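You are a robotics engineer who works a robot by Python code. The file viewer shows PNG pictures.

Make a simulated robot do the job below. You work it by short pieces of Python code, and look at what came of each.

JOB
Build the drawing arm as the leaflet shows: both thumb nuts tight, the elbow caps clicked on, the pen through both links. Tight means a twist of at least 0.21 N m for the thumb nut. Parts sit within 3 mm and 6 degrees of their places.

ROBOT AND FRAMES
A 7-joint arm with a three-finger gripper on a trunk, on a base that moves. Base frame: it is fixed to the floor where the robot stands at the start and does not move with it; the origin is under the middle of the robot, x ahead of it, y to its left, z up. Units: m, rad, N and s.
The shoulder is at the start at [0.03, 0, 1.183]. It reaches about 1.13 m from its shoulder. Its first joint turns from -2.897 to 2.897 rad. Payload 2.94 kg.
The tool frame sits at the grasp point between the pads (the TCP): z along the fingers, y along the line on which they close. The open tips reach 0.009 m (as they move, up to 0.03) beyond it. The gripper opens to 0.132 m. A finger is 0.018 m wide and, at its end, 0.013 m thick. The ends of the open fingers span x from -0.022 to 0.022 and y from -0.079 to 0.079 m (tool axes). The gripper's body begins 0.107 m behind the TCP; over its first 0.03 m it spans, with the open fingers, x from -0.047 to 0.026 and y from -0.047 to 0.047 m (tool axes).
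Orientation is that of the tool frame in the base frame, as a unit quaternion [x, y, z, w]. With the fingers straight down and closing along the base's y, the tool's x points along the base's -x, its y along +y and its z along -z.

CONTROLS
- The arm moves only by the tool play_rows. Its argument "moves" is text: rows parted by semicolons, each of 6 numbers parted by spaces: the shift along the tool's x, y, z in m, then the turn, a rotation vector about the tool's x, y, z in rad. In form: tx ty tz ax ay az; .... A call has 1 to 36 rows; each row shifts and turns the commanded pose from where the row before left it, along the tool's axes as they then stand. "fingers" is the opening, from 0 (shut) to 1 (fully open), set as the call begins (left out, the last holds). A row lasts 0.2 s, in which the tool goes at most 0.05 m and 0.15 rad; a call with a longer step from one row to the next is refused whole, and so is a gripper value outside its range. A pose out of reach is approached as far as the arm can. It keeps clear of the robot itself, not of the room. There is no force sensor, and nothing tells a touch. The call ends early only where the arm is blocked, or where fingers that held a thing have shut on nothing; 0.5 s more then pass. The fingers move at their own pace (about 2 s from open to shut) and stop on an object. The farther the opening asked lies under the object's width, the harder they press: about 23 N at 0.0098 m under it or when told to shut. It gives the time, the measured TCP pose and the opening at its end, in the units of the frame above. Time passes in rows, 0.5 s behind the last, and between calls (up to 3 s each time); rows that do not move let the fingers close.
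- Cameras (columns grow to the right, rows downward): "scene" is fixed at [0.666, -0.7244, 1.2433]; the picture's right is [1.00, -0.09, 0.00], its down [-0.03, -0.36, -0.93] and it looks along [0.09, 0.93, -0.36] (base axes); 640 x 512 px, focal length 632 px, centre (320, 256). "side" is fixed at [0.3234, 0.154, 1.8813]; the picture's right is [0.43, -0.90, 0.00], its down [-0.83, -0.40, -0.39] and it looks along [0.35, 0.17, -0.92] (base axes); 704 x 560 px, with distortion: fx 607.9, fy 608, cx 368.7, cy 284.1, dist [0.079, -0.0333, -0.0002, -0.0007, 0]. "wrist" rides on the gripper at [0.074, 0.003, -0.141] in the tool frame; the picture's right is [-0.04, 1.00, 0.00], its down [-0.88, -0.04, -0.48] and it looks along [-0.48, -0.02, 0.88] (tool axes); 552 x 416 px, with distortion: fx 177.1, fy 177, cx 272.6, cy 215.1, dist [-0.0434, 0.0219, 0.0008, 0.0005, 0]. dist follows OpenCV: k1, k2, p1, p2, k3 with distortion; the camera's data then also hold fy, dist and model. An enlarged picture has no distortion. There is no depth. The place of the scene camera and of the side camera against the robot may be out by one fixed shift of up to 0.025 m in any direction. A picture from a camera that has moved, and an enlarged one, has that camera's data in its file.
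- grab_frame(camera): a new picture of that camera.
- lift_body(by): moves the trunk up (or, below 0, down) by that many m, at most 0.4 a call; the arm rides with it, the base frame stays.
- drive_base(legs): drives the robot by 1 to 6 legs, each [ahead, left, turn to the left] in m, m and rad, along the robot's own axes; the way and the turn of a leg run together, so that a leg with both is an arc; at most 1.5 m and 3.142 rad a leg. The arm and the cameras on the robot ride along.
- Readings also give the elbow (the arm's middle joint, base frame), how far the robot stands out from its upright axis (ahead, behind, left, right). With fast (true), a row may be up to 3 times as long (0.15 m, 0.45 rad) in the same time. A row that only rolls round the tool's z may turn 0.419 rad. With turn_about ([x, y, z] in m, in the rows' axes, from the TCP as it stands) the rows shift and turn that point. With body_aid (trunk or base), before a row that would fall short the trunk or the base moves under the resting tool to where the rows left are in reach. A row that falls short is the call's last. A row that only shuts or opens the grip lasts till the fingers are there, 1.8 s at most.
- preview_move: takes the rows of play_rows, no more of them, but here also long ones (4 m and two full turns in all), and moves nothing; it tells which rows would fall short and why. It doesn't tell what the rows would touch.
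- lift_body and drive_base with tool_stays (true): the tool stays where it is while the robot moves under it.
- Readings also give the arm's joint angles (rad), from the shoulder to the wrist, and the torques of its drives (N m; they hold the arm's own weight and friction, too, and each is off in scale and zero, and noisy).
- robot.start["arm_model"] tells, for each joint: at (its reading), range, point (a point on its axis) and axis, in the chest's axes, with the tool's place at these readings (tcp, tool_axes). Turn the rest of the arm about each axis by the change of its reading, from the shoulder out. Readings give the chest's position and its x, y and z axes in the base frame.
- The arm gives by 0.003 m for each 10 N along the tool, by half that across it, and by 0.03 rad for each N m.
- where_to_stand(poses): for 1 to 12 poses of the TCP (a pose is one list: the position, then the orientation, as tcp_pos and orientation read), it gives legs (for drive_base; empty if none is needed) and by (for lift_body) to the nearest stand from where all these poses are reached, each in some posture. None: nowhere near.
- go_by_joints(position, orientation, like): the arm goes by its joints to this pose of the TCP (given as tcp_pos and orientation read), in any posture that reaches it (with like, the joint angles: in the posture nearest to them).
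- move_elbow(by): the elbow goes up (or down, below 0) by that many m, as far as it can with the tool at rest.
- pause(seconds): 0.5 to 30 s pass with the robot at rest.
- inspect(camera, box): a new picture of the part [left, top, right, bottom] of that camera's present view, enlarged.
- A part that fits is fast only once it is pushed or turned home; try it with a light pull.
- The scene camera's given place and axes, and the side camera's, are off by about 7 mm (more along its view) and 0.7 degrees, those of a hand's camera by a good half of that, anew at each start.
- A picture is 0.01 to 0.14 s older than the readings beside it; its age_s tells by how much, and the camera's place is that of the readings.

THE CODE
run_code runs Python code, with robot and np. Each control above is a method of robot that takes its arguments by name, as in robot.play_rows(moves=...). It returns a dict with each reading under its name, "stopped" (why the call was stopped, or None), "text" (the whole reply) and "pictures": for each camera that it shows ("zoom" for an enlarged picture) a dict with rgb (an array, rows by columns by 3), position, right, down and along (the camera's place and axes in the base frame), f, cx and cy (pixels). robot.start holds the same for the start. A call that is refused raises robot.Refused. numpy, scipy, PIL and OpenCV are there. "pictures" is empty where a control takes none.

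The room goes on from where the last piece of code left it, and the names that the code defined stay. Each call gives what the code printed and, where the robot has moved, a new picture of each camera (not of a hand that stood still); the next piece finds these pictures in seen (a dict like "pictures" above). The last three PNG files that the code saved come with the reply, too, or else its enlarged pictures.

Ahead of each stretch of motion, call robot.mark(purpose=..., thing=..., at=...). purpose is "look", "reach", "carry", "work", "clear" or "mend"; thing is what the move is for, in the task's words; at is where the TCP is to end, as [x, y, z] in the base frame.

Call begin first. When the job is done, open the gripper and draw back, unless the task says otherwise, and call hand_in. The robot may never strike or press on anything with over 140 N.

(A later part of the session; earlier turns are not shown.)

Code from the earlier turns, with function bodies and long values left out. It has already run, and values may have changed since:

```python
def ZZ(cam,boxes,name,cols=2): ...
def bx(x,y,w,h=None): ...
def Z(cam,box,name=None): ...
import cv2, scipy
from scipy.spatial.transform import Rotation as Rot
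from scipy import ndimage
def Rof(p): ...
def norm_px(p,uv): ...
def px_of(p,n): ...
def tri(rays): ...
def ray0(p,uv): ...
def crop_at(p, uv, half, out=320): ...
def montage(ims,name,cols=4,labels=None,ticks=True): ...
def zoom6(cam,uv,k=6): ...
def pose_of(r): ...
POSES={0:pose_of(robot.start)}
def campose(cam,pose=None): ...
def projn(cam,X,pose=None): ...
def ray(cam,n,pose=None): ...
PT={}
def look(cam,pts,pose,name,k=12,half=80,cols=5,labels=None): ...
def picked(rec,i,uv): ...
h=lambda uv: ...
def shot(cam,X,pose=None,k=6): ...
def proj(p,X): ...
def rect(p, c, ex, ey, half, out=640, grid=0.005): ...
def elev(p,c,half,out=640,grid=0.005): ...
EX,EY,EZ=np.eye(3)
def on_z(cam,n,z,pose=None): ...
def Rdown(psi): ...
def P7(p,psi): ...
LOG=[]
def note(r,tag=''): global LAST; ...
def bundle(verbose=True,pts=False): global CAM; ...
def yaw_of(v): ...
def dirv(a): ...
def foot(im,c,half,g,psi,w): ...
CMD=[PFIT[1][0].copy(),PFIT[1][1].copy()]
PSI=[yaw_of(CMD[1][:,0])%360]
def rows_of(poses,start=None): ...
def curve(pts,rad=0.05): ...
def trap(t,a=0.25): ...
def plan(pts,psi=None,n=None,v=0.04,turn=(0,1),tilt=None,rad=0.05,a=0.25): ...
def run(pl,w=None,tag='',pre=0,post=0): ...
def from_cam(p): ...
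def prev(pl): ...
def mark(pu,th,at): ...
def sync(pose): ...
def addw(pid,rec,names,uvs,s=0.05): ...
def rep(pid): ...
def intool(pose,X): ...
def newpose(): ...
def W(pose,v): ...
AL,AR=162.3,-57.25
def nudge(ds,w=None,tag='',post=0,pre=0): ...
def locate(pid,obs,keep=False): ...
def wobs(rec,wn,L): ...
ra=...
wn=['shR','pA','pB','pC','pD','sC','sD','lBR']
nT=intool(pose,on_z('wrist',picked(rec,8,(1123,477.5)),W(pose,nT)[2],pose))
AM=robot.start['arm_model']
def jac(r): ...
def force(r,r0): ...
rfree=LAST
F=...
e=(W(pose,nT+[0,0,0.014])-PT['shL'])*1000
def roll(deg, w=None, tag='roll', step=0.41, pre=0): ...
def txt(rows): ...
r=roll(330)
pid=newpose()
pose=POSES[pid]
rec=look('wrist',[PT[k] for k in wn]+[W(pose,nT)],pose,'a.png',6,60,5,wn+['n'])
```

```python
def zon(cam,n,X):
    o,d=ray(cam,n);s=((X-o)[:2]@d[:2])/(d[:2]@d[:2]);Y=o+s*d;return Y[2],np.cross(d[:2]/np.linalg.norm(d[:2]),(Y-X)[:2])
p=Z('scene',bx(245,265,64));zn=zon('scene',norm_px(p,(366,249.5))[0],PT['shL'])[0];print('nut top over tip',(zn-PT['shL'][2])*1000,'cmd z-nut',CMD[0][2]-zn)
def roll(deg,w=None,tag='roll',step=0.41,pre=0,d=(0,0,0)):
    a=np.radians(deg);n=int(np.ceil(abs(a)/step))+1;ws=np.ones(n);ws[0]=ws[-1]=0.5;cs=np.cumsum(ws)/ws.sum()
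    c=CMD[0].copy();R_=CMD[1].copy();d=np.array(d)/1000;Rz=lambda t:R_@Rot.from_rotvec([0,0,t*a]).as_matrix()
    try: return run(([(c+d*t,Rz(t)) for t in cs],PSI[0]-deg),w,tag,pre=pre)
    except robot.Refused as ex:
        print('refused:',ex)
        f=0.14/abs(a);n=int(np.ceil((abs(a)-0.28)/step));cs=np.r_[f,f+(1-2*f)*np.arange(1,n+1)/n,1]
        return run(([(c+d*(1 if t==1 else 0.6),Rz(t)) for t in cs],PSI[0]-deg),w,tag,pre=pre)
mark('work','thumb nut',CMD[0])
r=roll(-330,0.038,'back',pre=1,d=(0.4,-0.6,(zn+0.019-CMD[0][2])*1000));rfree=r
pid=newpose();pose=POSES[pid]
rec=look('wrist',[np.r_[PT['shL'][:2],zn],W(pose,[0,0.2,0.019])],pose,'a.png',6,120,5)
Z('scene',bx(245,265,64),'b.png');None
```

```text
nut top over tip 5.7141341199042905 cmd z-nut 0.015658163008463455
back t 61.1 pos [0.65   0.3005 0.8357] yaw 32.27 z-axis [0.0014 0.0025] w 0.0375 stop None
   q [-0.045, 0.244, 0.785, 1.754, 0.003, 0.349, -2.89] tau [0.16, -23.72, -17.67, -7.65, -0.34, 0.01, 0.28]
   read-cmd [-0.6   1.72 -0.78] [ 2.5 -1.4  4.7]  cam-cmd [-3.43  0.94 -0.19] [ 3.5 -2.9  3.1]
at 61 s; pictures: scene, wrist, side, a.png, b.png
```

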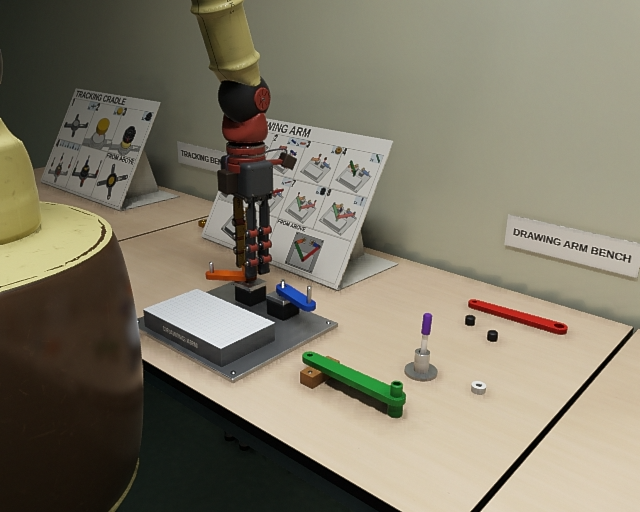

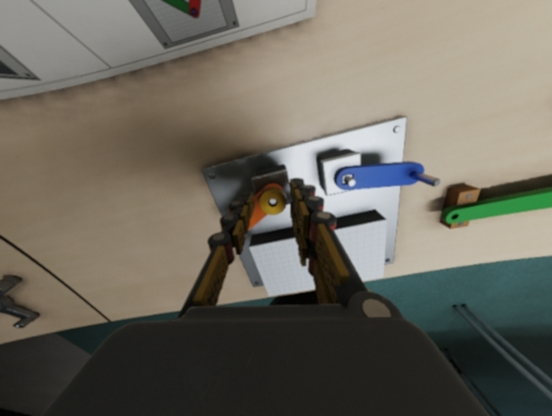

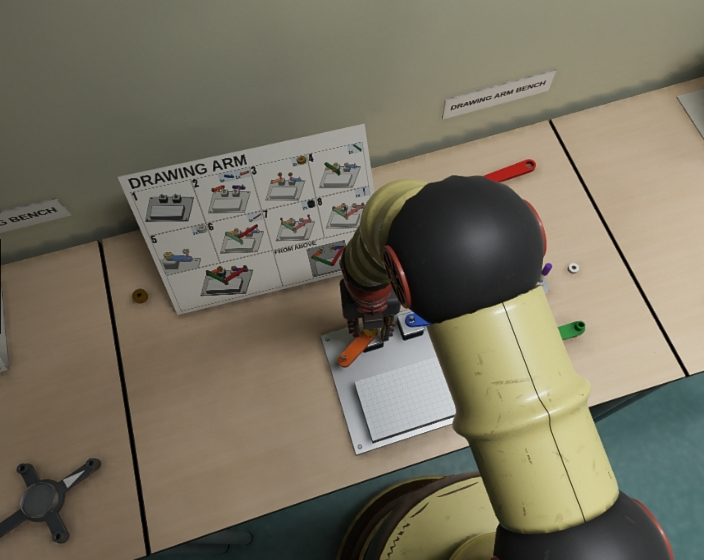

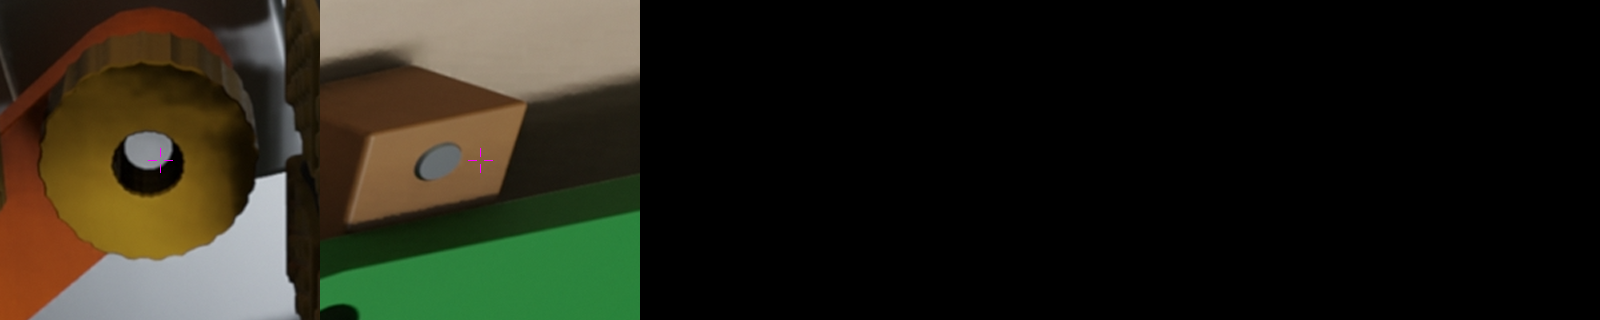

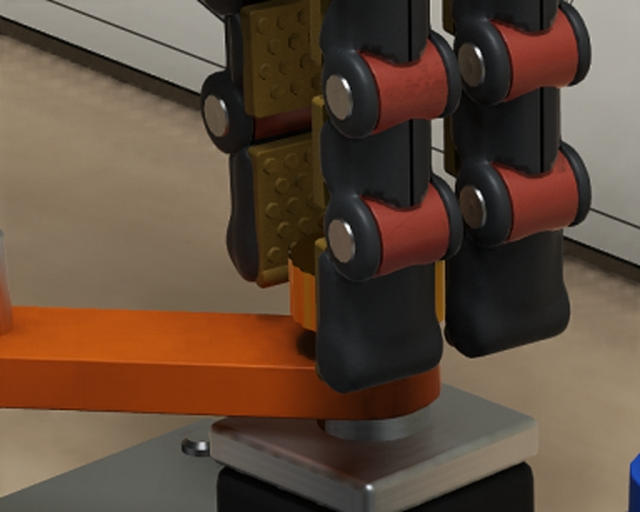

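```python
v=intool(pose,on_z('wrist',picked(rec,0,(148,163.5)),zn,pose));print(v*1000)
def nutview(X,zn):
    global rec,ra
    pid=newpose();pose=POSES[pid]
    rec=look('wrist',[np.r_[X[:2],zn]],pose,'a.png',6,60,5)
    p=shot('scene',np.r_[X[:2],zn-0.008],k=12)
    i1=elev(p,X,0.024,640);q=shot('wrist',np.r_[X[:2],zn],pose,6);i2=rect(q,W(pose,[0,0,0.019]),pose[1][:,1],pose[1][:,0],0.018,640)
    montage([i1,i2],'a.png',2,ticks=False);return i1,i2
r=roll(330,0.016,'screw',pre=1,d=(0,0,-1.5));force(r,rfree)
_=nutview(PT['shL'],zn-0.001)
```

```text
[ 0.8438  0.6807 18.8105]
screw t 65.5 pos [0.65   0.3006 0.834 ] yaw 62.01 z-axis [ 0.0021 -0.0034] w 0.0267 stop None
   q [-0.047, 0.244, 0.801, 1.735, -0.009, 0.361, 2.889] tau [-0.91, -23.37, -19.06, -10.18, -0.15, -0.71, 0.07]
   read-cmd [-0.6   1.82 -0.98] [-3.4 -2.1  0.1]  cam-cmd [-1.14 -0.44  0.33] [-6.8 -0.7 -0.8]
   force on the world [ 0.5  3.7 -1. ] (big joints only [ 1.9  5.5 -4.5] ) twist -0.21
at 65 s; pictures: scene, wrist, side, a.png
```

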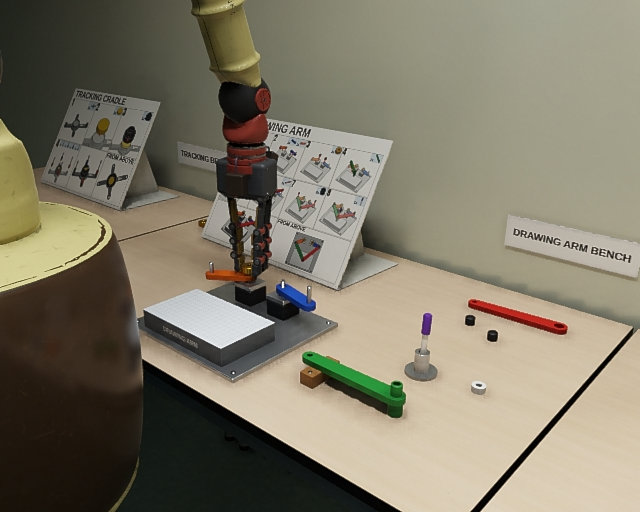

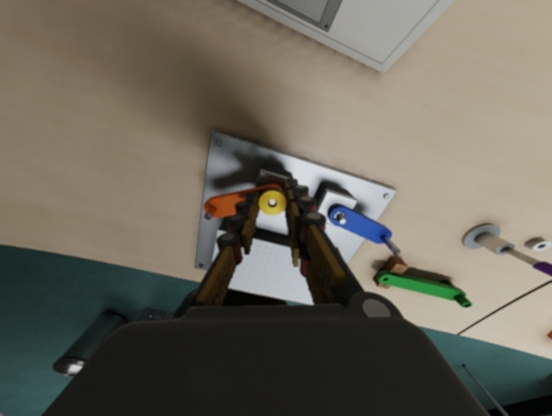

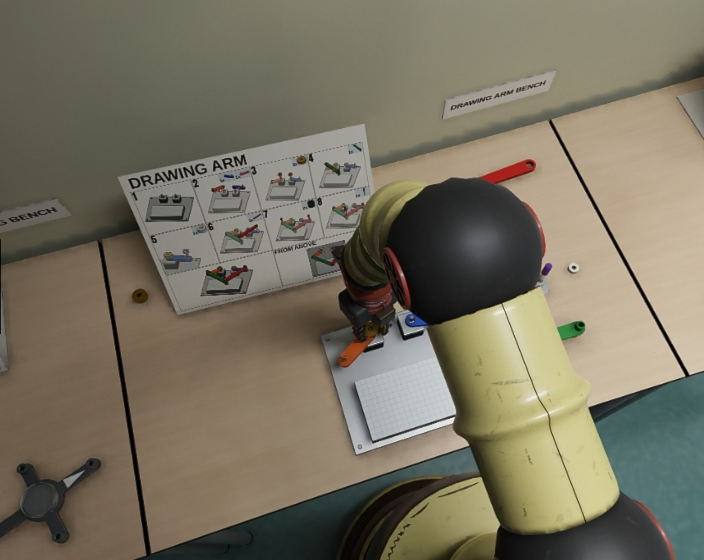

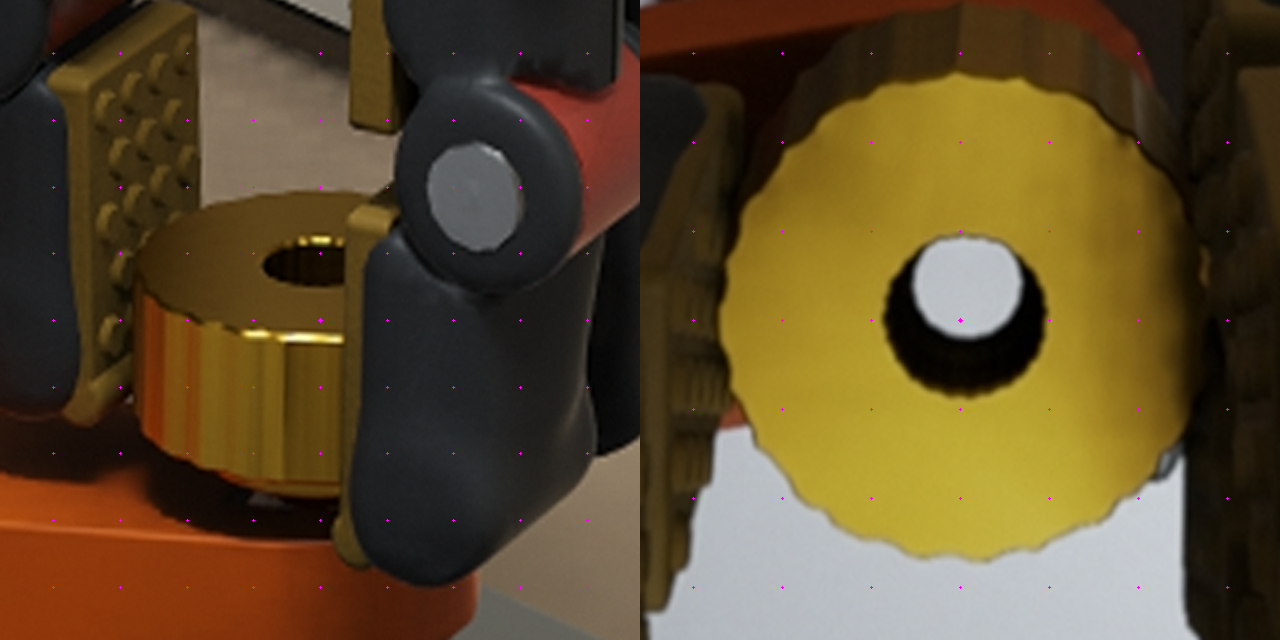

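```python
ims=[]
for i in range(2):
    r=roll(-330,0.037,'back',pre=1,d=(-0.2*(i==0),-0.3*(i==0),0));rfree=r
    r=roll(330,0.016,'screw',pre=1,d=(0,0,-1.15));force(r,rfree)
    ims+=list(nutview(PT['shL'],zn-0.003))
montage(ims,'a.png',2,ticks=False)
```

```text
back t 69.7 pos [0.6494 0.3026 0.8321] yaw 32.27 z-axis [ 0.0011 -0.0038] w 0.0373 stop None
   q [-0.049, 0.253, 0.792, 1.738, -0.009, 0.356, -2.875] tau [-0.21, -23.57, -18.3, -8.5, -0.35, 0.07, 0.25]
   read-cmd [-1.    4.12 -2.88] [-3.8 -1.1  4.7]  cam-cmd [-2.09  0.88 -1.66] [-6.6 -0.4  5.2]
screw t 73.9 pos [0.65   0.3003 0.8325] yaw 62.36 z-axis [ 0.001  -0.0017] w 0.0269 stop None
   q [-0.047, 0.244, 0.806, 1.733, -0.005, 0.353, 2.876] tau [-0.21, -23.97, -18.36, -8.03, -0.2, 0.14, 0.17]
   read-cmd [-0.4   1.82 -1.33] [-1.7 -1.   6.3]  cam-cmd [-1.04  0.01 -2.67] [-3.  -0.7  6.9]
   force on the world [-0.9  0.3  0.6] (big joints only [-0.9 -0.9  1.9] ) twist -0.08
back t 78.3 pos [0.6502 0.3009 0.8321] yaw 32.05 z-axis [0.0038 0.0011] w 0.0369 stop None
   q [-0.047, 0.248, 0.799, 1.738, -0.003, 0.353, -2.878] tau [0.15, -24.02, -18.3, -8.17, -0.27, 0.04, 0.09]
   read-cmd [-0.2   2.42 -1.73] [ 1.1 -3.8  0.8]  cam-cmd [-2.29  1.76 -1.18] [-1.5 -0.1  1.3]
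screw t 82.7 pos [0.6498 0.3    0.831 ] yaw 62.16 z-axis [-0.0003 -0.0072] w 0.0271 stop None
   q [-0.047, 0.255, 0.794, 1.737, -0.007, 0.358, 2.883] tau [-0.67, -24.36, -18.71, -9.18, -0.07, -0.83, 0.27]
   read-cmd [-0.6   1.52 -1.68] [-7.2  0.3  2.9]  cam-cmd [-2.08  1.11 -1.51] [-6.  -0.3  1. ]
   force on the world [ 0.6  3.5 -2.9] (big joints only [-0.1  2.5 -1. ] ) twist 0.18
at 83 s; pictures: scene, wrist, side, a.png
```

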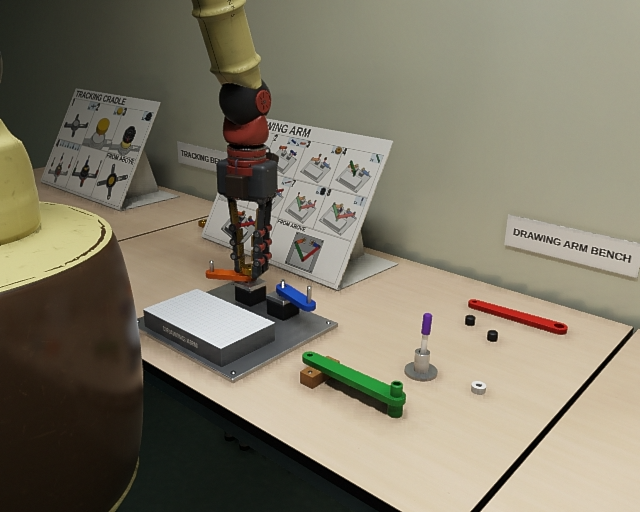

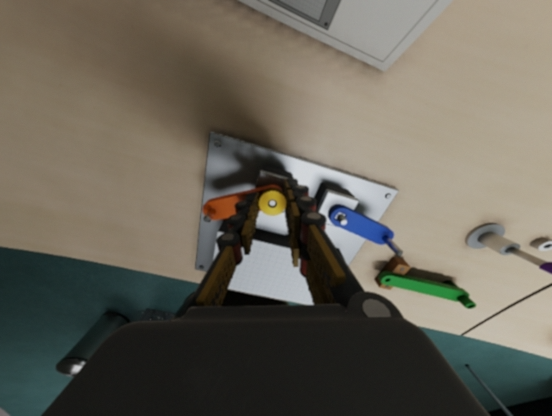

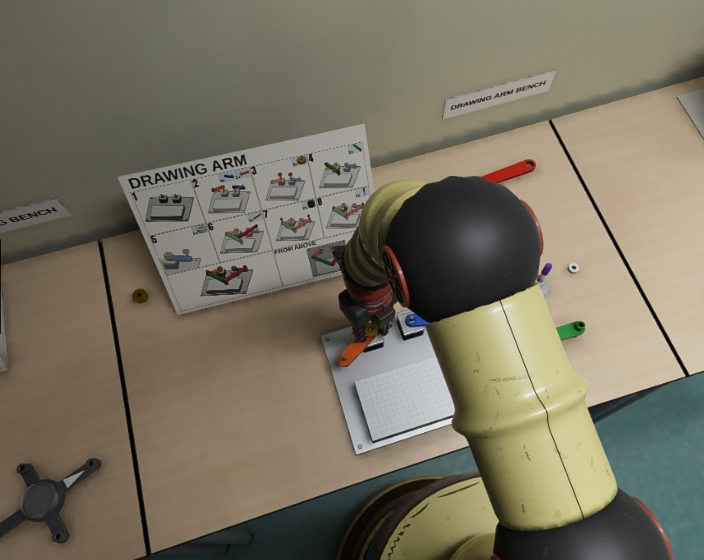

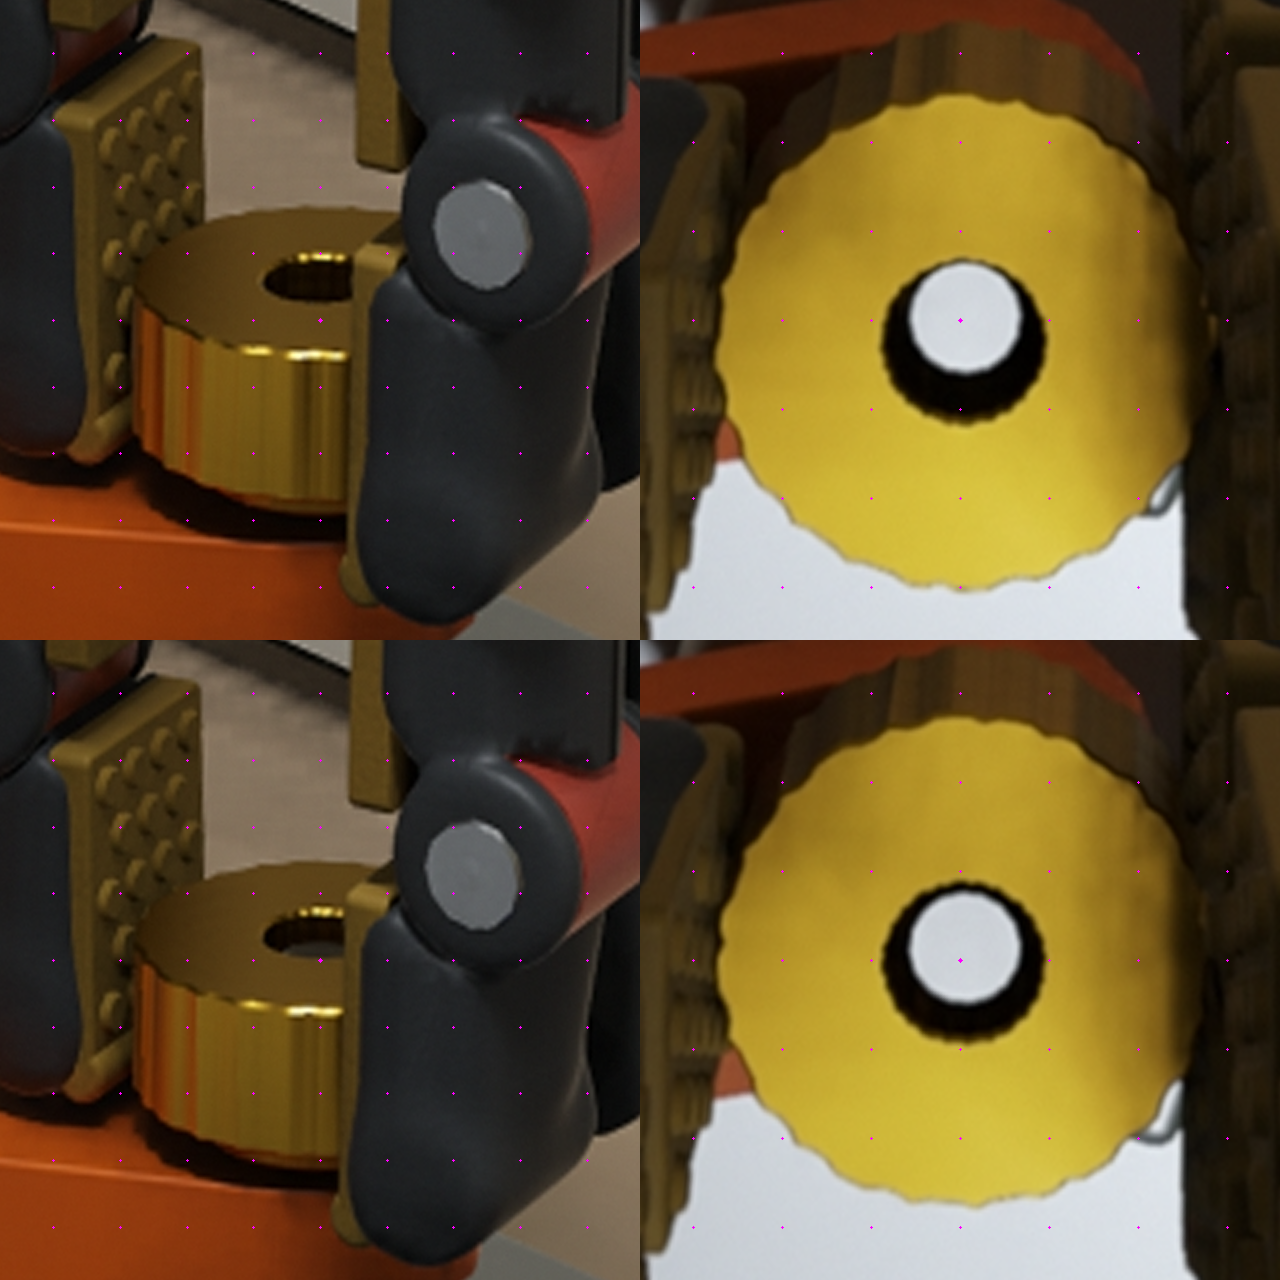

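```python
def knurl(show=False):
    # phase of the nut's knurls in the hand, in degrees (period 15), and its centre in the tool frame
    I=(np.zeros(3),np.eye(3));q=shot('wrist',np.array([0,0,0.019]),I,6)
    im=rect(q,[0,0,0.019],EY,EX,0.018,720,0).astype(float);im=ndimage.gaussian_filter(im,(1.2,1.2,0))
    th=np.radians(np.arange(-50,50,0.5));rr=np.arange(235,335,0.5)
    X=360+rr[None]*np.sin(th)[:,None];Y=360+rr[None]*np.cos(th)[:,None]
    pr=np.stack([ndimage.map_coordinates(im[...,c],[Y,X],order=1) for c in range(3)],-1)
    g=np.linalg.norm(np.gradient(pr,axis=1),axis=-1);re=rr[g.argmax(1)]
    best=None
    A=np.c_[np.ones_like(th),np.sin(th),np.cos(th)];w=np.ones(len(th))
    for it in range(5):
        c=np.linalg.lstsq(A*w[:,None],re*w,rcond=None)[0];w=(np.abs(re-A@c)<max(7,30-10*it))*1.0
    x=re*np.sin(th)-c[1];y=re*np.cos(th)-(c[0]+c[2]-278);t2=np.arctan2(x,y);z=((re-A@c)*w*np.exp(1j*24*t2)).sum()/w.sum()
    return round(np.degrees(np.angle(z))/24,2),round(abs(z),2),round(w.mean(),2)
def tw(n=6): return np.round([robot.grab_frame(camera='wrist').get('joint torques',[np.nan]*7)[6] for i in range(n)],2)
print(knurl(),robot.grab_frame(camera='wrist').keys())
r=roll(-330,0.037,'back',pre=1,d=(0,-0.4,1.5));rfree=r
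r=roll(170,0.016,'screw',pre=1,d=(0,0,-0.6));force(r,rfree);print(knurl())
ims=list(nutview(PT['shL'],zn-0.003))
```

```text
(np.float64(2.84), np.float64(1.37), np.float64(0.96)) dict_keys(['stopped', 'text', 'taken', 'pictures'])
back t 87.0 pos [0.6495 0.3012 0.8327] yaw 32.16 z-axis [ 0.003  -0.0033] w 0.0368 stop None
   q [-0.049, 0.255, 0.784, 1.749, -0.009, 0.349, -2.875] tau [0.0, -23.63, -18.1, -8.5, -0.3, 0.05, 0.22]
   read-cmd [-0.9   3.12 -1.48] [-3.3 -3.   2.8]  cam-cmd [-2.36  0.52 -0.44] [-2.3 -2.2  4.6]
screw t 90.0 pos [0.6505 0.2994 0.8318] yaw -137.44 z-axis [ 0.0003 -0.0063] w 0.0268 stop None
   q [-0.047, 0.255, 0.792, 1.738, -0.012, 0.356, 0.086] tau [-0.84, -24.61, -18.56, -8.89, 0.29, -0.67, 0.39]
   read-cmd [ 0.1   1.32 -1.78] [-6.3 -0.3  9.8]  cam-cmd [-1.19  0.88  0.05] [-4.1 -0.4 11.6]
   force on the world [-1.5  4.5 -1.7] (big joints only [-1.3  1.3  1.6] ) twist 0.17
(np.float64(4.38), np.float64(1.43), np.float64(1.0))
at 90 s; pictures: scene, wrist, side, a.png
```

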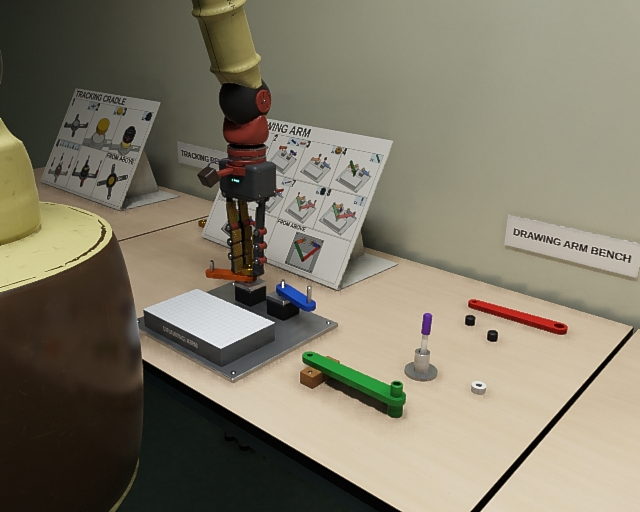

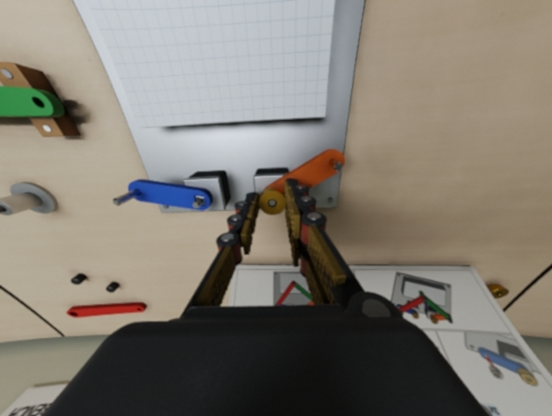

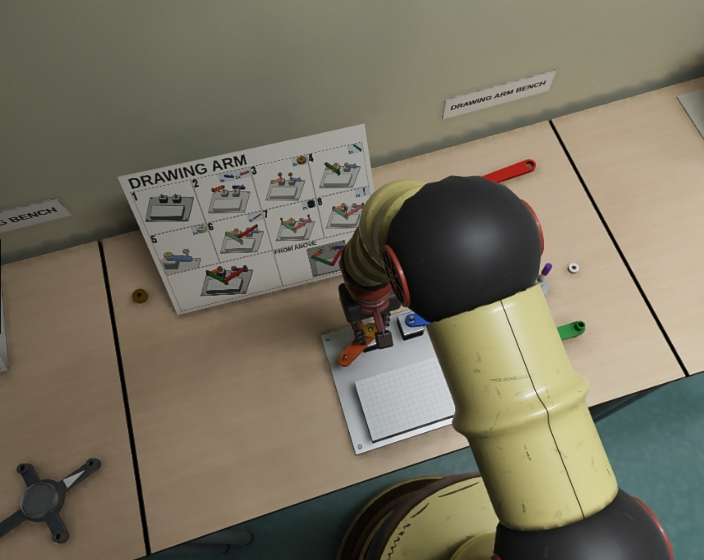

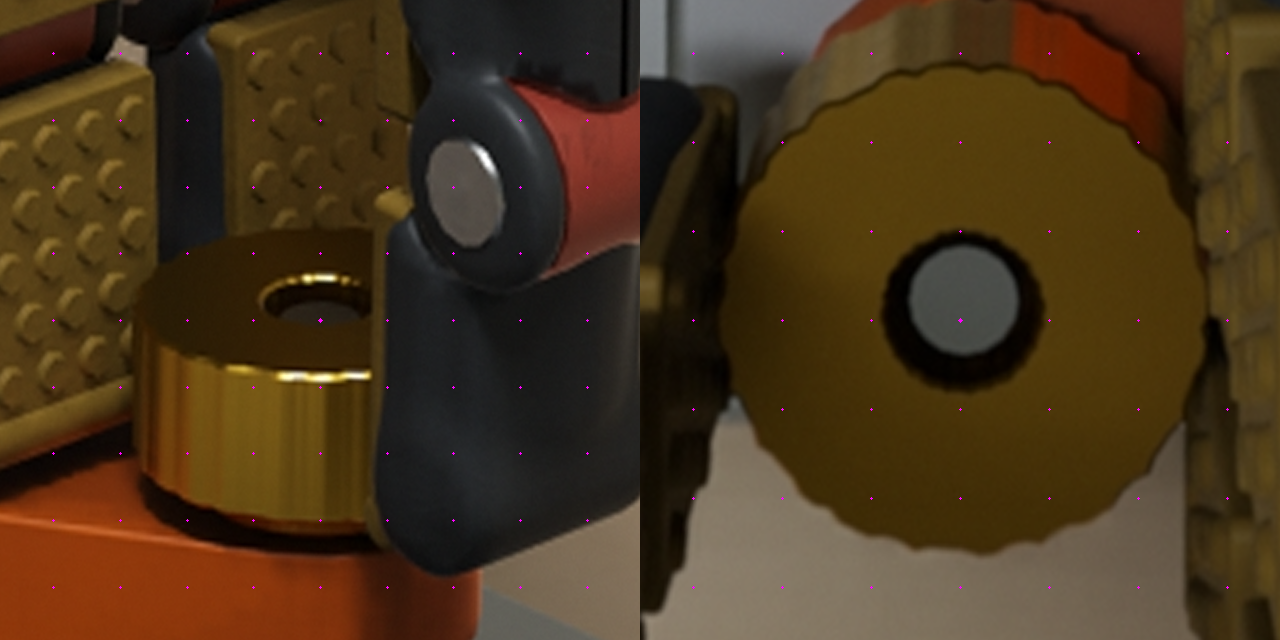

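```python
r=roll(22,None,'tighten',step=0.2,d=(0,0,-0.05));force(r,rfree);print(knurl())
ims=list(nutview(PT['shL'],zn-0.003))
```

```text
tighten t 91.0 pos [0.6494 0.2998 0.8316] yaw -159.61 z-axis [ 0.0063 -0.0009] w 0.0268 stop None
   q [-0.049, 0.25, 0.796, 1.742, -0.016, 0.346, 0.48] tau [-1.43, -24.43, -18.76, -9.46, 0.47, -0.82, 0.39]
   read-cmd [-1.    1.72 -1.93] [-0.9 -6.3  6.9]  cam-cmd [-0.21 -0.19 -0.21] [-1.2 -6.3  6.8]
   force on the world [-2.3  6.1 -2.1] (big joints only [-1.4  3.1  0.3] ) twist 0.17
(np.float64(-4.01), np.float64(1.39), np.float64(1.0))
at 91 s; pictures: scene, wrist, side, a.png
```

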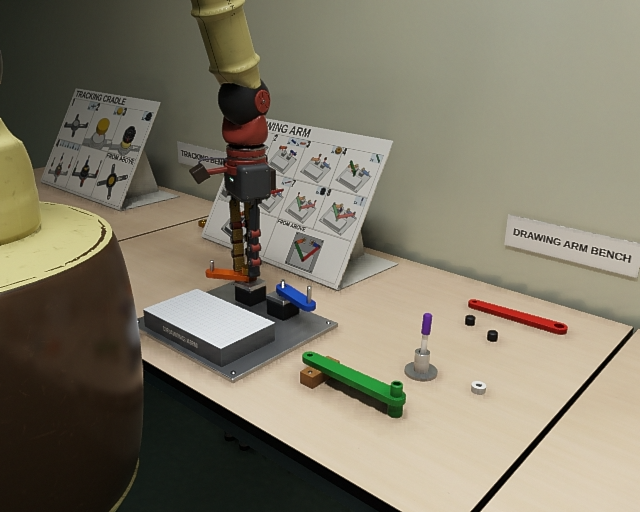

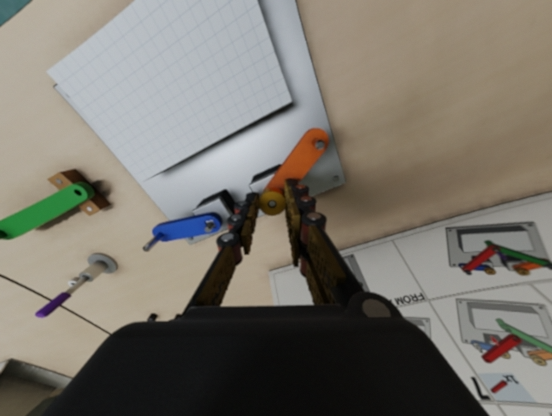

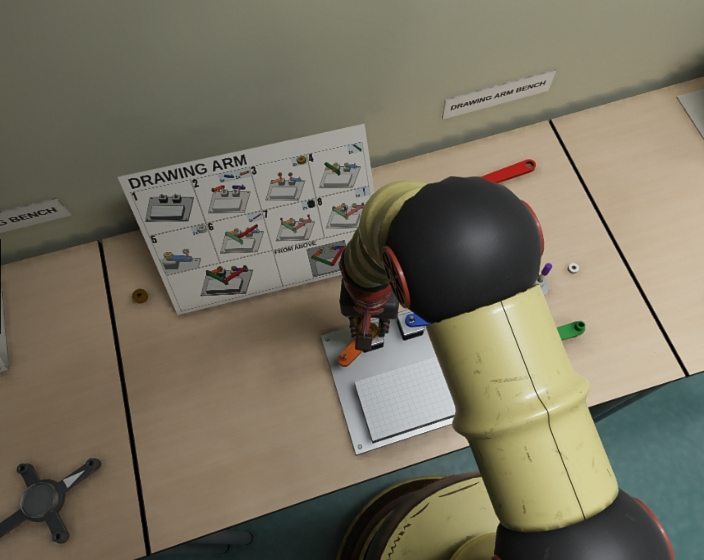

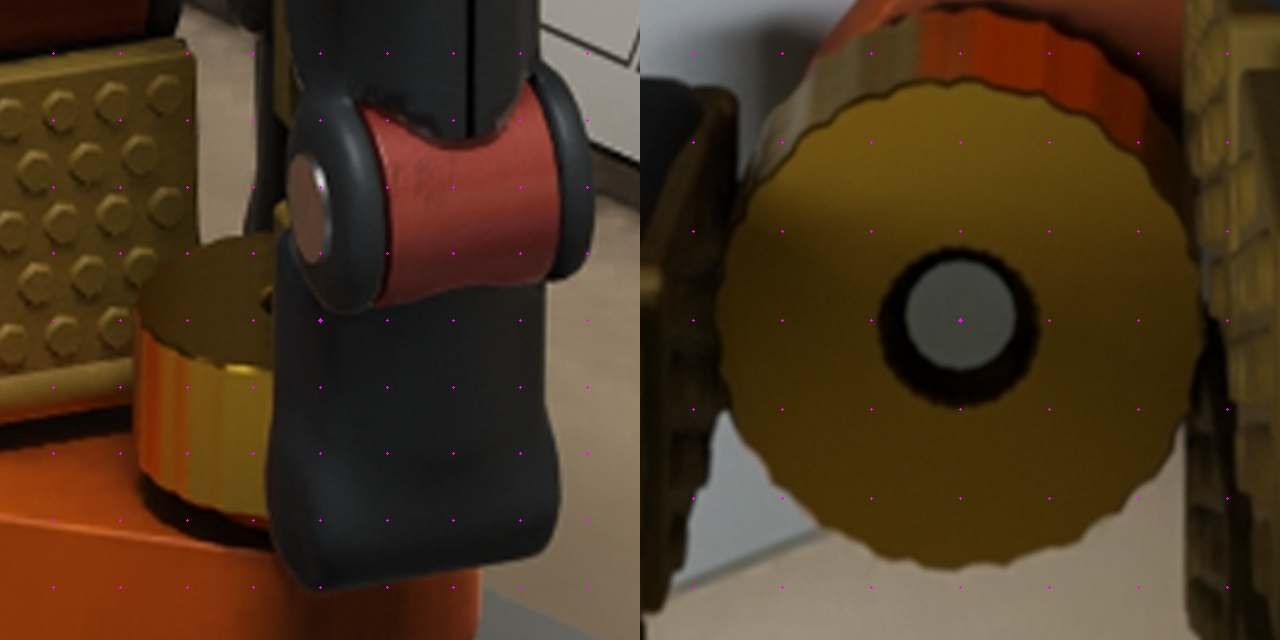

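```python
r=roll(34,0.0,'tighten',step=0.2,d=(0.4,-1.0,0));force(r,rfree);print(knurl())
ims=list(nutview(PT['shL'],zn-0.003))
EL=PT['shL']+0.07*dirv(AL)+[0,0,-0.0126+0.0197]
ra=look('scene',[EL],None,'b.png',12,80,3);rb_=look('side',[EL],None,'c.png',12,80,3)
print([ (t,x['joint torques'][6]) for t,x in LOG])
```

```text
tighten t 92.1 pos [0.6491 0.3001 0.8311] yaw 166.45 z-axis [ 0.0037 -0.0025] w 0.0268 stop None
   q [-0.047, 0.25, 0.798, 1.74, -0.016, 0.347, 1.072] tau [0.25, -24.08, -18.11, -8.92, -0.16, -0.61, 0.26]
   read-cmd [-1.7   3.02 -2.43] [-2.5 -3.7  7.8]  cam-cmd [-2.36  1.08 -1.78] [-4.9 -6.2  9.3]
   force on the world [ 1.1  1.9 -2.5] (big joints only [ 0.8  0.  -0. ] ) twist 0.04
(np.float64(-0.43), np.float64(1.37), np.float64(1.0))
[('drive', 0.19), ('pre-orange', 0.23), ('at-orange', 0.21), ('grip-orange', 0.22), ('over-shL', 0.31), ('thread', 0.14), ('adj', 0.22), ('adj', 0.14), ('seat', 0.22), ('open', 0.16), ('pre-blue', 0.19), ('down', 0.15), ('grip', 0.22), ('over-shR', 0.22), ('thread', 0.16), ('seat', 0.32), ('open', 0.13), ('pre-nut1', 0.25), ('down', 0.23), ('grip', 0.15), ('over-shL', 0.28), ('set', 0.13), ('set', 0.2), ('set', 0.18), ('roll', 0.15), ('back', 0.28), ('screw', 0.07), ('back', 0.25), ('screw', 0.17), ('back', 0.09), ('screw', 0.27), ('back', 0.22), ('screw', 0.39), ('tighten', 0.39), ('tighten', 0.26)]
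at 92 s; pictures: scene, wrist, side, a.png, b.png, c.png
```

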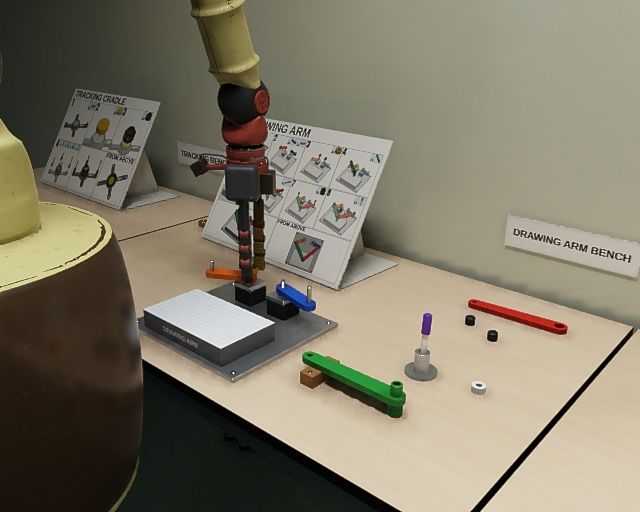

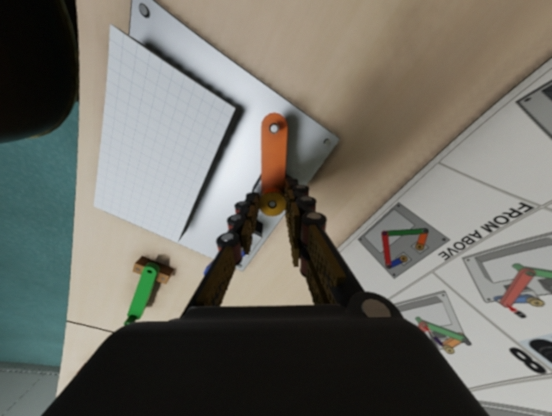

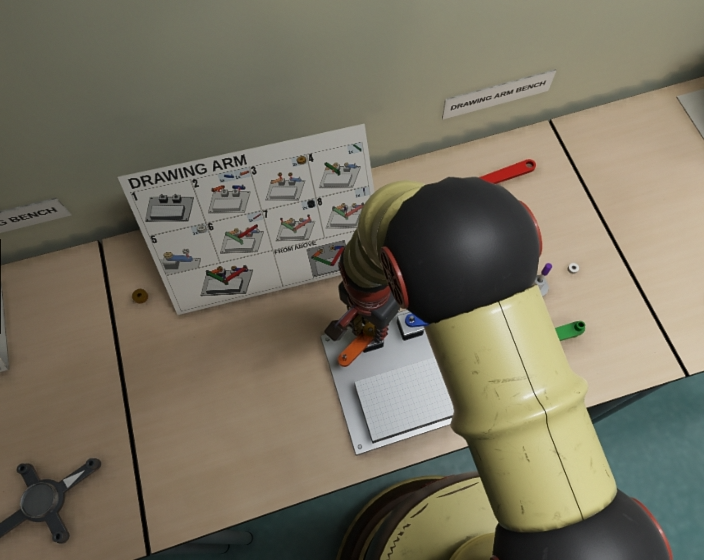

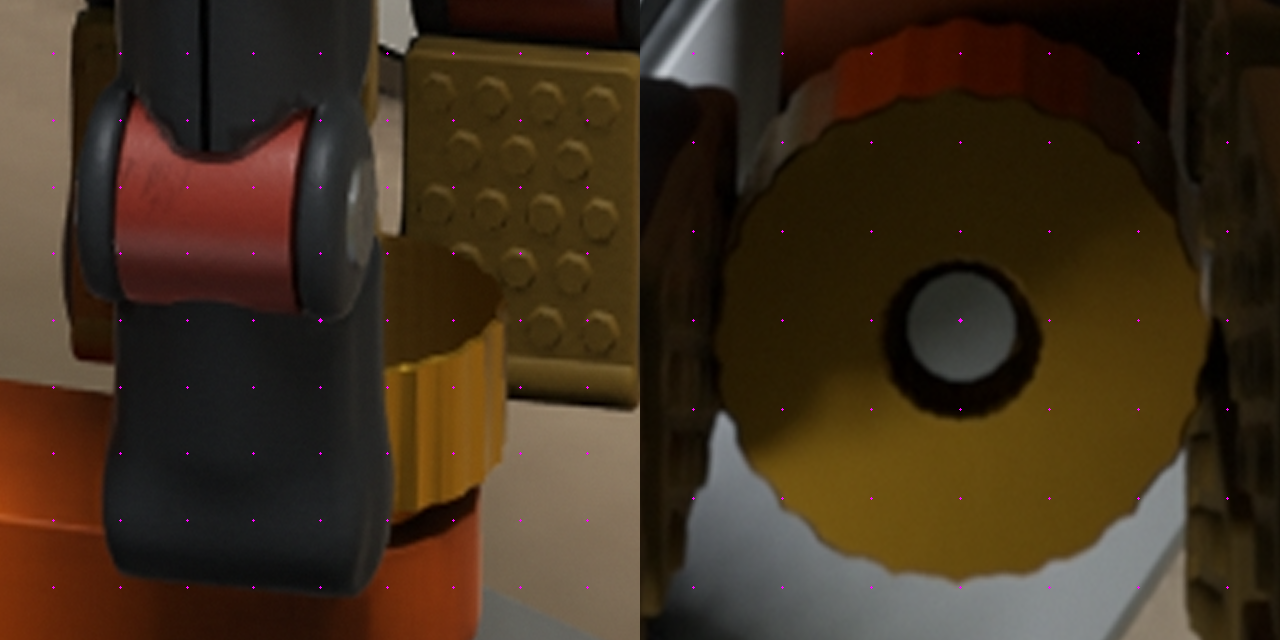

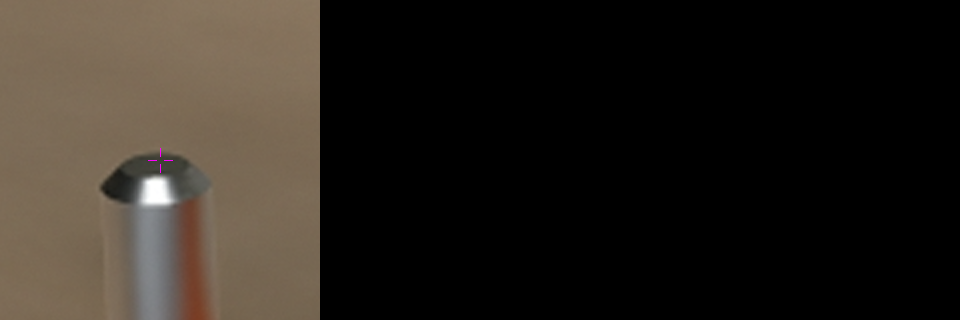

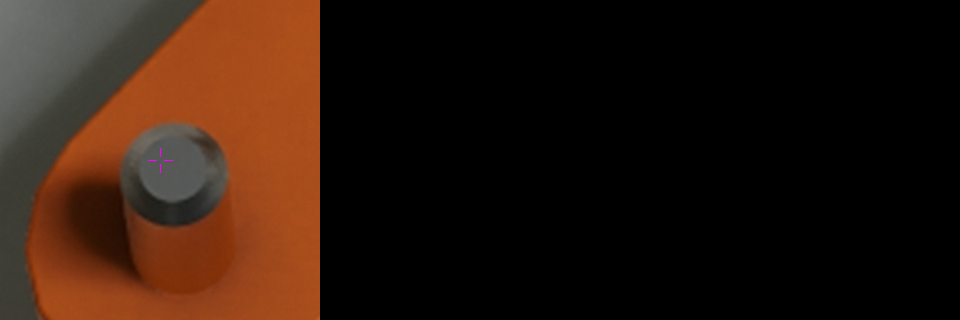

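```python
r=roll(1.5,None,'load',step=0.2);print(knurl())
```

```text
load t 92.9 pos [0.6492 0.2999 0.8311] yaw 164.94 z-axis [ 0.004  -0.0005] w 0.0268 stop None
   q [-0.047, 0.25, 0.799, 1.742, -0.014, 0.347, 1.094] tau [-0.68, -24.58, -19.94, -9.98, 0.09, -0.58, 0.25]
   read-cmd [-1.6   2.82 -2.43] [-0.5 -4.   7.7]  cam-cmd [-2.37  2.31 -2.02] [-1.3 -3.9  7.7]
(np.float64(1.77), np.float64(1.37), np.float64(1.0))
at 93 s; pictures: scene, wrist, side, 487_zoom.png
```

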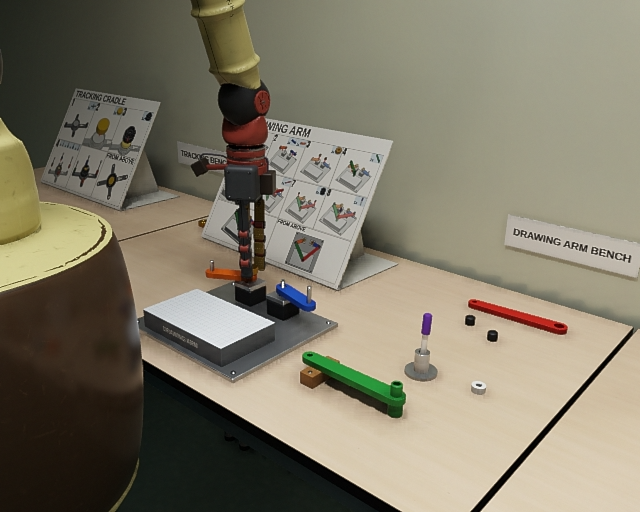

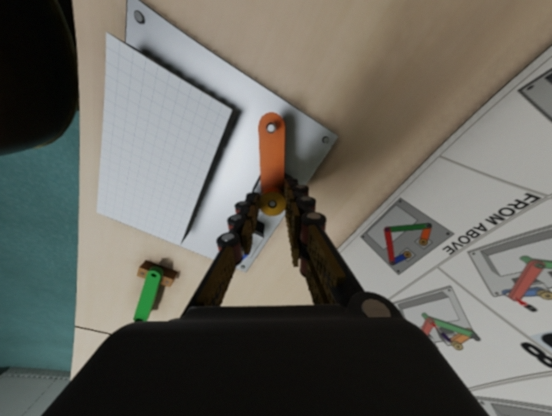

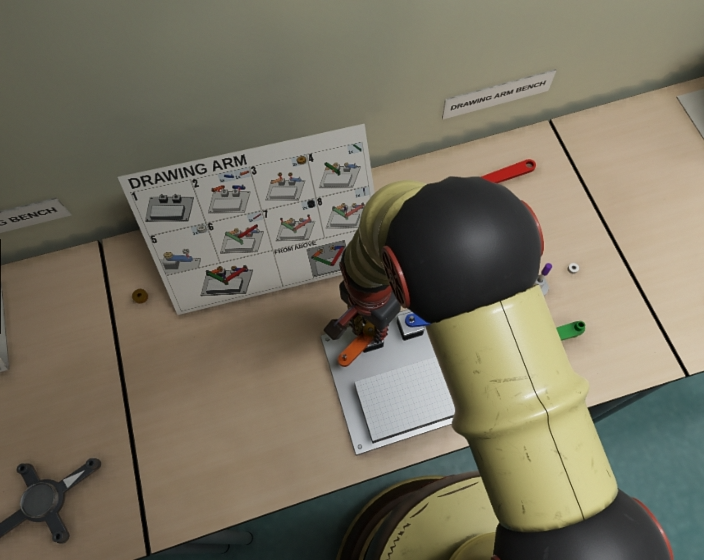

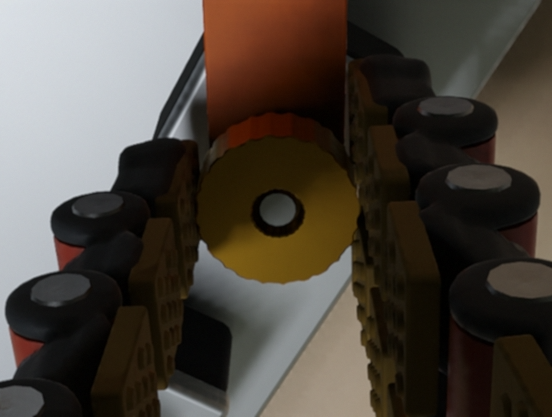

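```python
def brisk(n=2):
    c=CMD[0].copy();R_=CMD[1].copy()
    return run(([(c,R_@Rot.from_rotvec([0,0,0.415*(i+1)]).as_matrix()) for i in range(n)],PSI[0]-np.degrees(0.415*n)),None,'brisk')
def farshots(): return [zoom6('wrist',uv,6) for uv in [(150,120),(430,230)]]
def shift(a,b):
    out=[]
    for p,q in zip(a,b):
        A=cv2.cvtColor(p['rgb'],cv2.COLOR_RGB2GRAY).astype(np.float32);B=cv2.cvtColor(q['rgb'],cv2.COLOR_RGB2GRAY).astype(np.float32)
        out.append(np.array(cv2.phaseCorrelate(A,B,cv2.createHanningWindow(A.shape[::-1],cv2.CV_32F))[0])/p['f']*1000)
    return np.round(out,2)
r=brisk(1);f0=farshots();print(knurl())
r=note(robot.pause(seconds=0.5),'pause');f1=farshots();print(knurl(),shift(f0,f1))
```

```text
brisk t 93.5 pos [0.6493 0.3003 0.8313] yaw 140.95 z-axis [ 0.0069 -0.0046] w 0.0268 stop None
   q [-0.049, 0.25, 0.799, 1.738, -0.017, 0.351, 1.52] tau [-0.18, -23.95, -18.28, -8.29, 0.06, -0.39, 0.2]
   read-cmd [-1.5   3.22 -2.23] [-4.6 -6.9  4.1]  cam-cmd [-0.88  2.57 -1.78] [-6.3 -6.   1.9]
(np.float64(-4.65), np.float64(1.34), np.float64(1.0))
pause t 94.0 pos [0.6494 0.3003 0.8313] yaw 140.74 z-axis [ 0.0069 -0.0046] w 0.0268 stop None
   q [-0.047, 0.25, 0.799, 1.738, -0.016, 0.351, 1.52] tau [0.35, -23.35, -18.09, -9.1, -0.09, -0.36, 0.24]
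(np.float64(-4.0), np.float64(1.25), np.float64(1.0)) [[ 1.43  9.68]
 [ 7.6  -6.4 ]]
at 94 s; pictures: scene, wrist, side, 495_zoom.png, 496_zoom.png, 497_zoom.png
```

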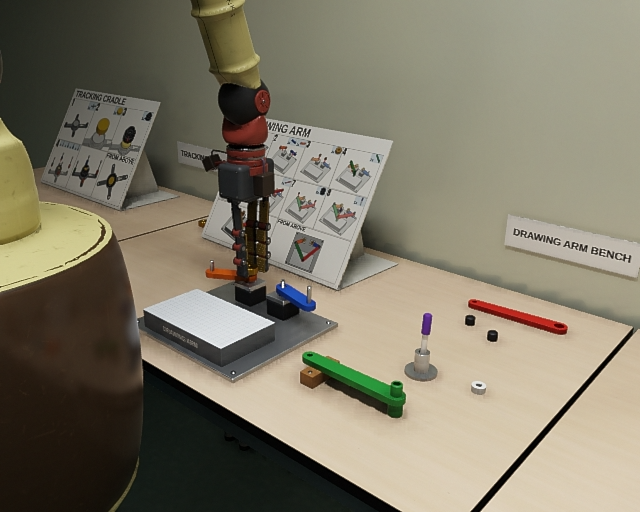

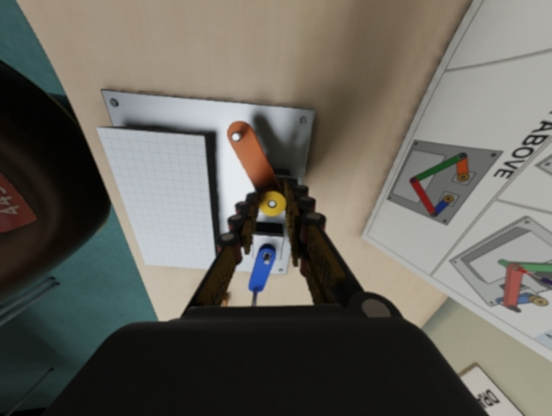

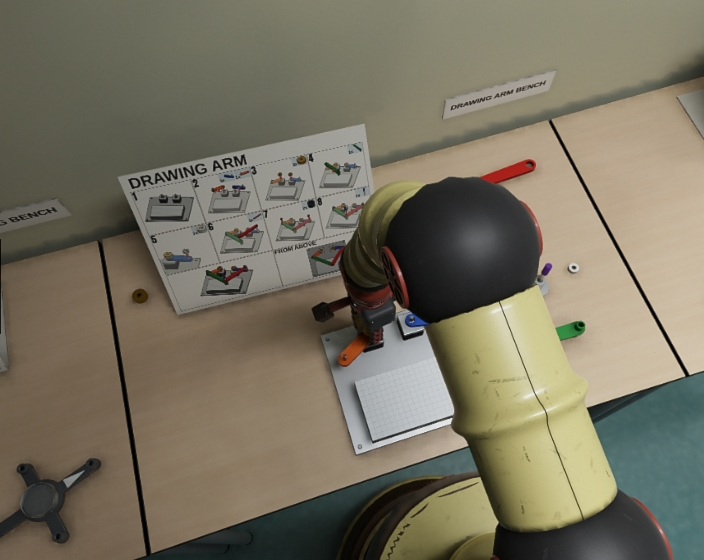

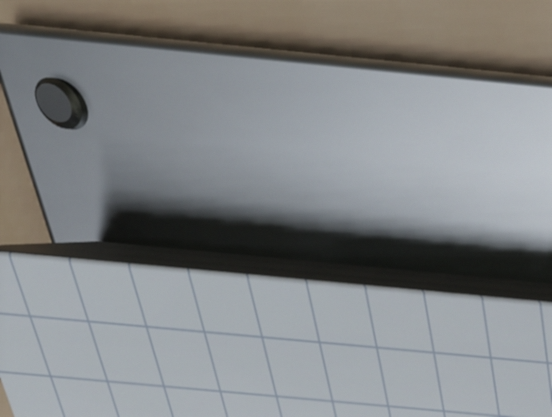

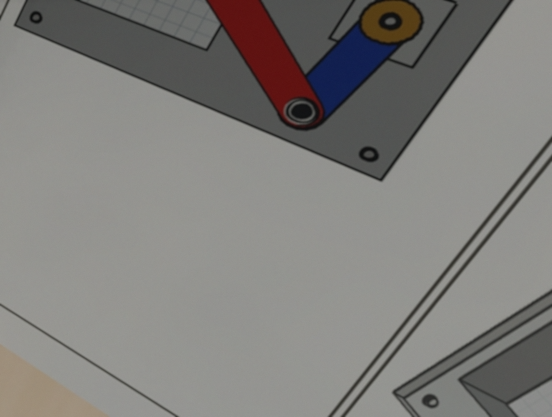

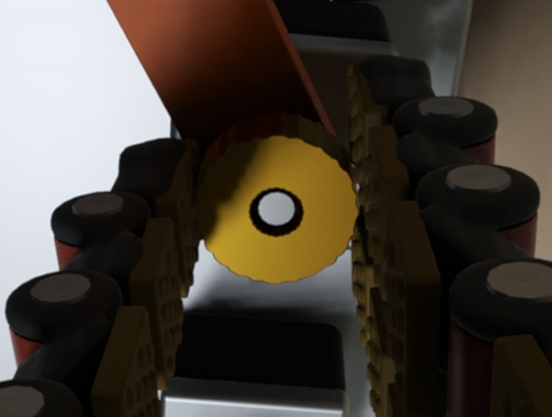

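```python
U=PT['pD']-PT['pA'];U[2]=0;U/=np.linalg.norm(U);Wd=np.array([-U[1],U[0],0])
print('nut2',PT['nut2'],PT['nut2']@U,PT['nut2']@Wd,'edge',PT['lTL']@U,(PT['lBR']+PT['lTL']-PT['lTR'])@U)
mark('clear','thumb nut',CMD[0])
r=nudge([(0,0,0)],0.042,'open')
sync((CMD[0]+np.array([-1.2,0.4,-0.6])/1000,Rot.from_rotvec([-0.0015,-0.0025,0.002]).as_matrix()@CMD[1]));CH=[]
g=PT['nut2'].copy();g[2]=0.80;c=CMD[0];m=g-0.12*Wd-0.005*U;m[2]=0.885
mark('reach','thumb nut',g)
pl=plan([[c[0],c[1],0.905],m,[g[0],g[1],0.84],g],222,turn=(0.13,0.7),rad=0.05);prev(pl)
r=run(pl,None,'pre-nut2')
pid=newpose();pose=POSES[pid]
wn=['nut2']
rec=look('wrist',[PT[k] for k in wn],pose,'a.png',6,60,3,wn)
ZZ('scene',[bx(235,272,70),bx(205,170,160)],'b.png')
```

```text
nut2 [0.5377 0.7468 0.7536] -0.1768889233835694 0.9030739654402746 edge -0.10932098715038156 -0.11576811412153844
open t 95.0 pos [0.6496 0.2998 0.8307] yaw 140.99 z-axis [ 0.0038 -0.0013] w 0.0419 stop None
   q [-0.047, 0.248, 0.799, 1.738, -0.007, 0.347, 1.51] tau [0.05, -23.41, -17.76, -8.34, -0.37, -0.07, 0.27]
   read-cmd [-1.2   2.72 -2.83] [-1.3 -3.8  4.7]  cam-cmd [-1.6   1.94 -2.49] [-1.9 -2.7  2.9]
21 rows 0.039412864030458704 0.13448083410896014
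every row is in reach
pre-nut2 t 100.4 pos [0.5401 0.7496 0.7995] yaw -137.91 z-axis [-0.0019 -0.0007] w 0.0419 stop None
   q [-0.545, 1.145, 0.286, 0.712, 0.002, 0.991, 0.581] tau [0.4, -42.3, -24.34, -14.07, -0.18, 0.11, 0.14]
   read-cmd [ 2.42  2.79 -0.5 ] [-0.7  1.9  1.6]  cam-cmd [ 1.8  -0.24  0.54] [0.1 1.2 1.1]
at 100 s; pictures: scene, wrist, side, a.png, b.png
```

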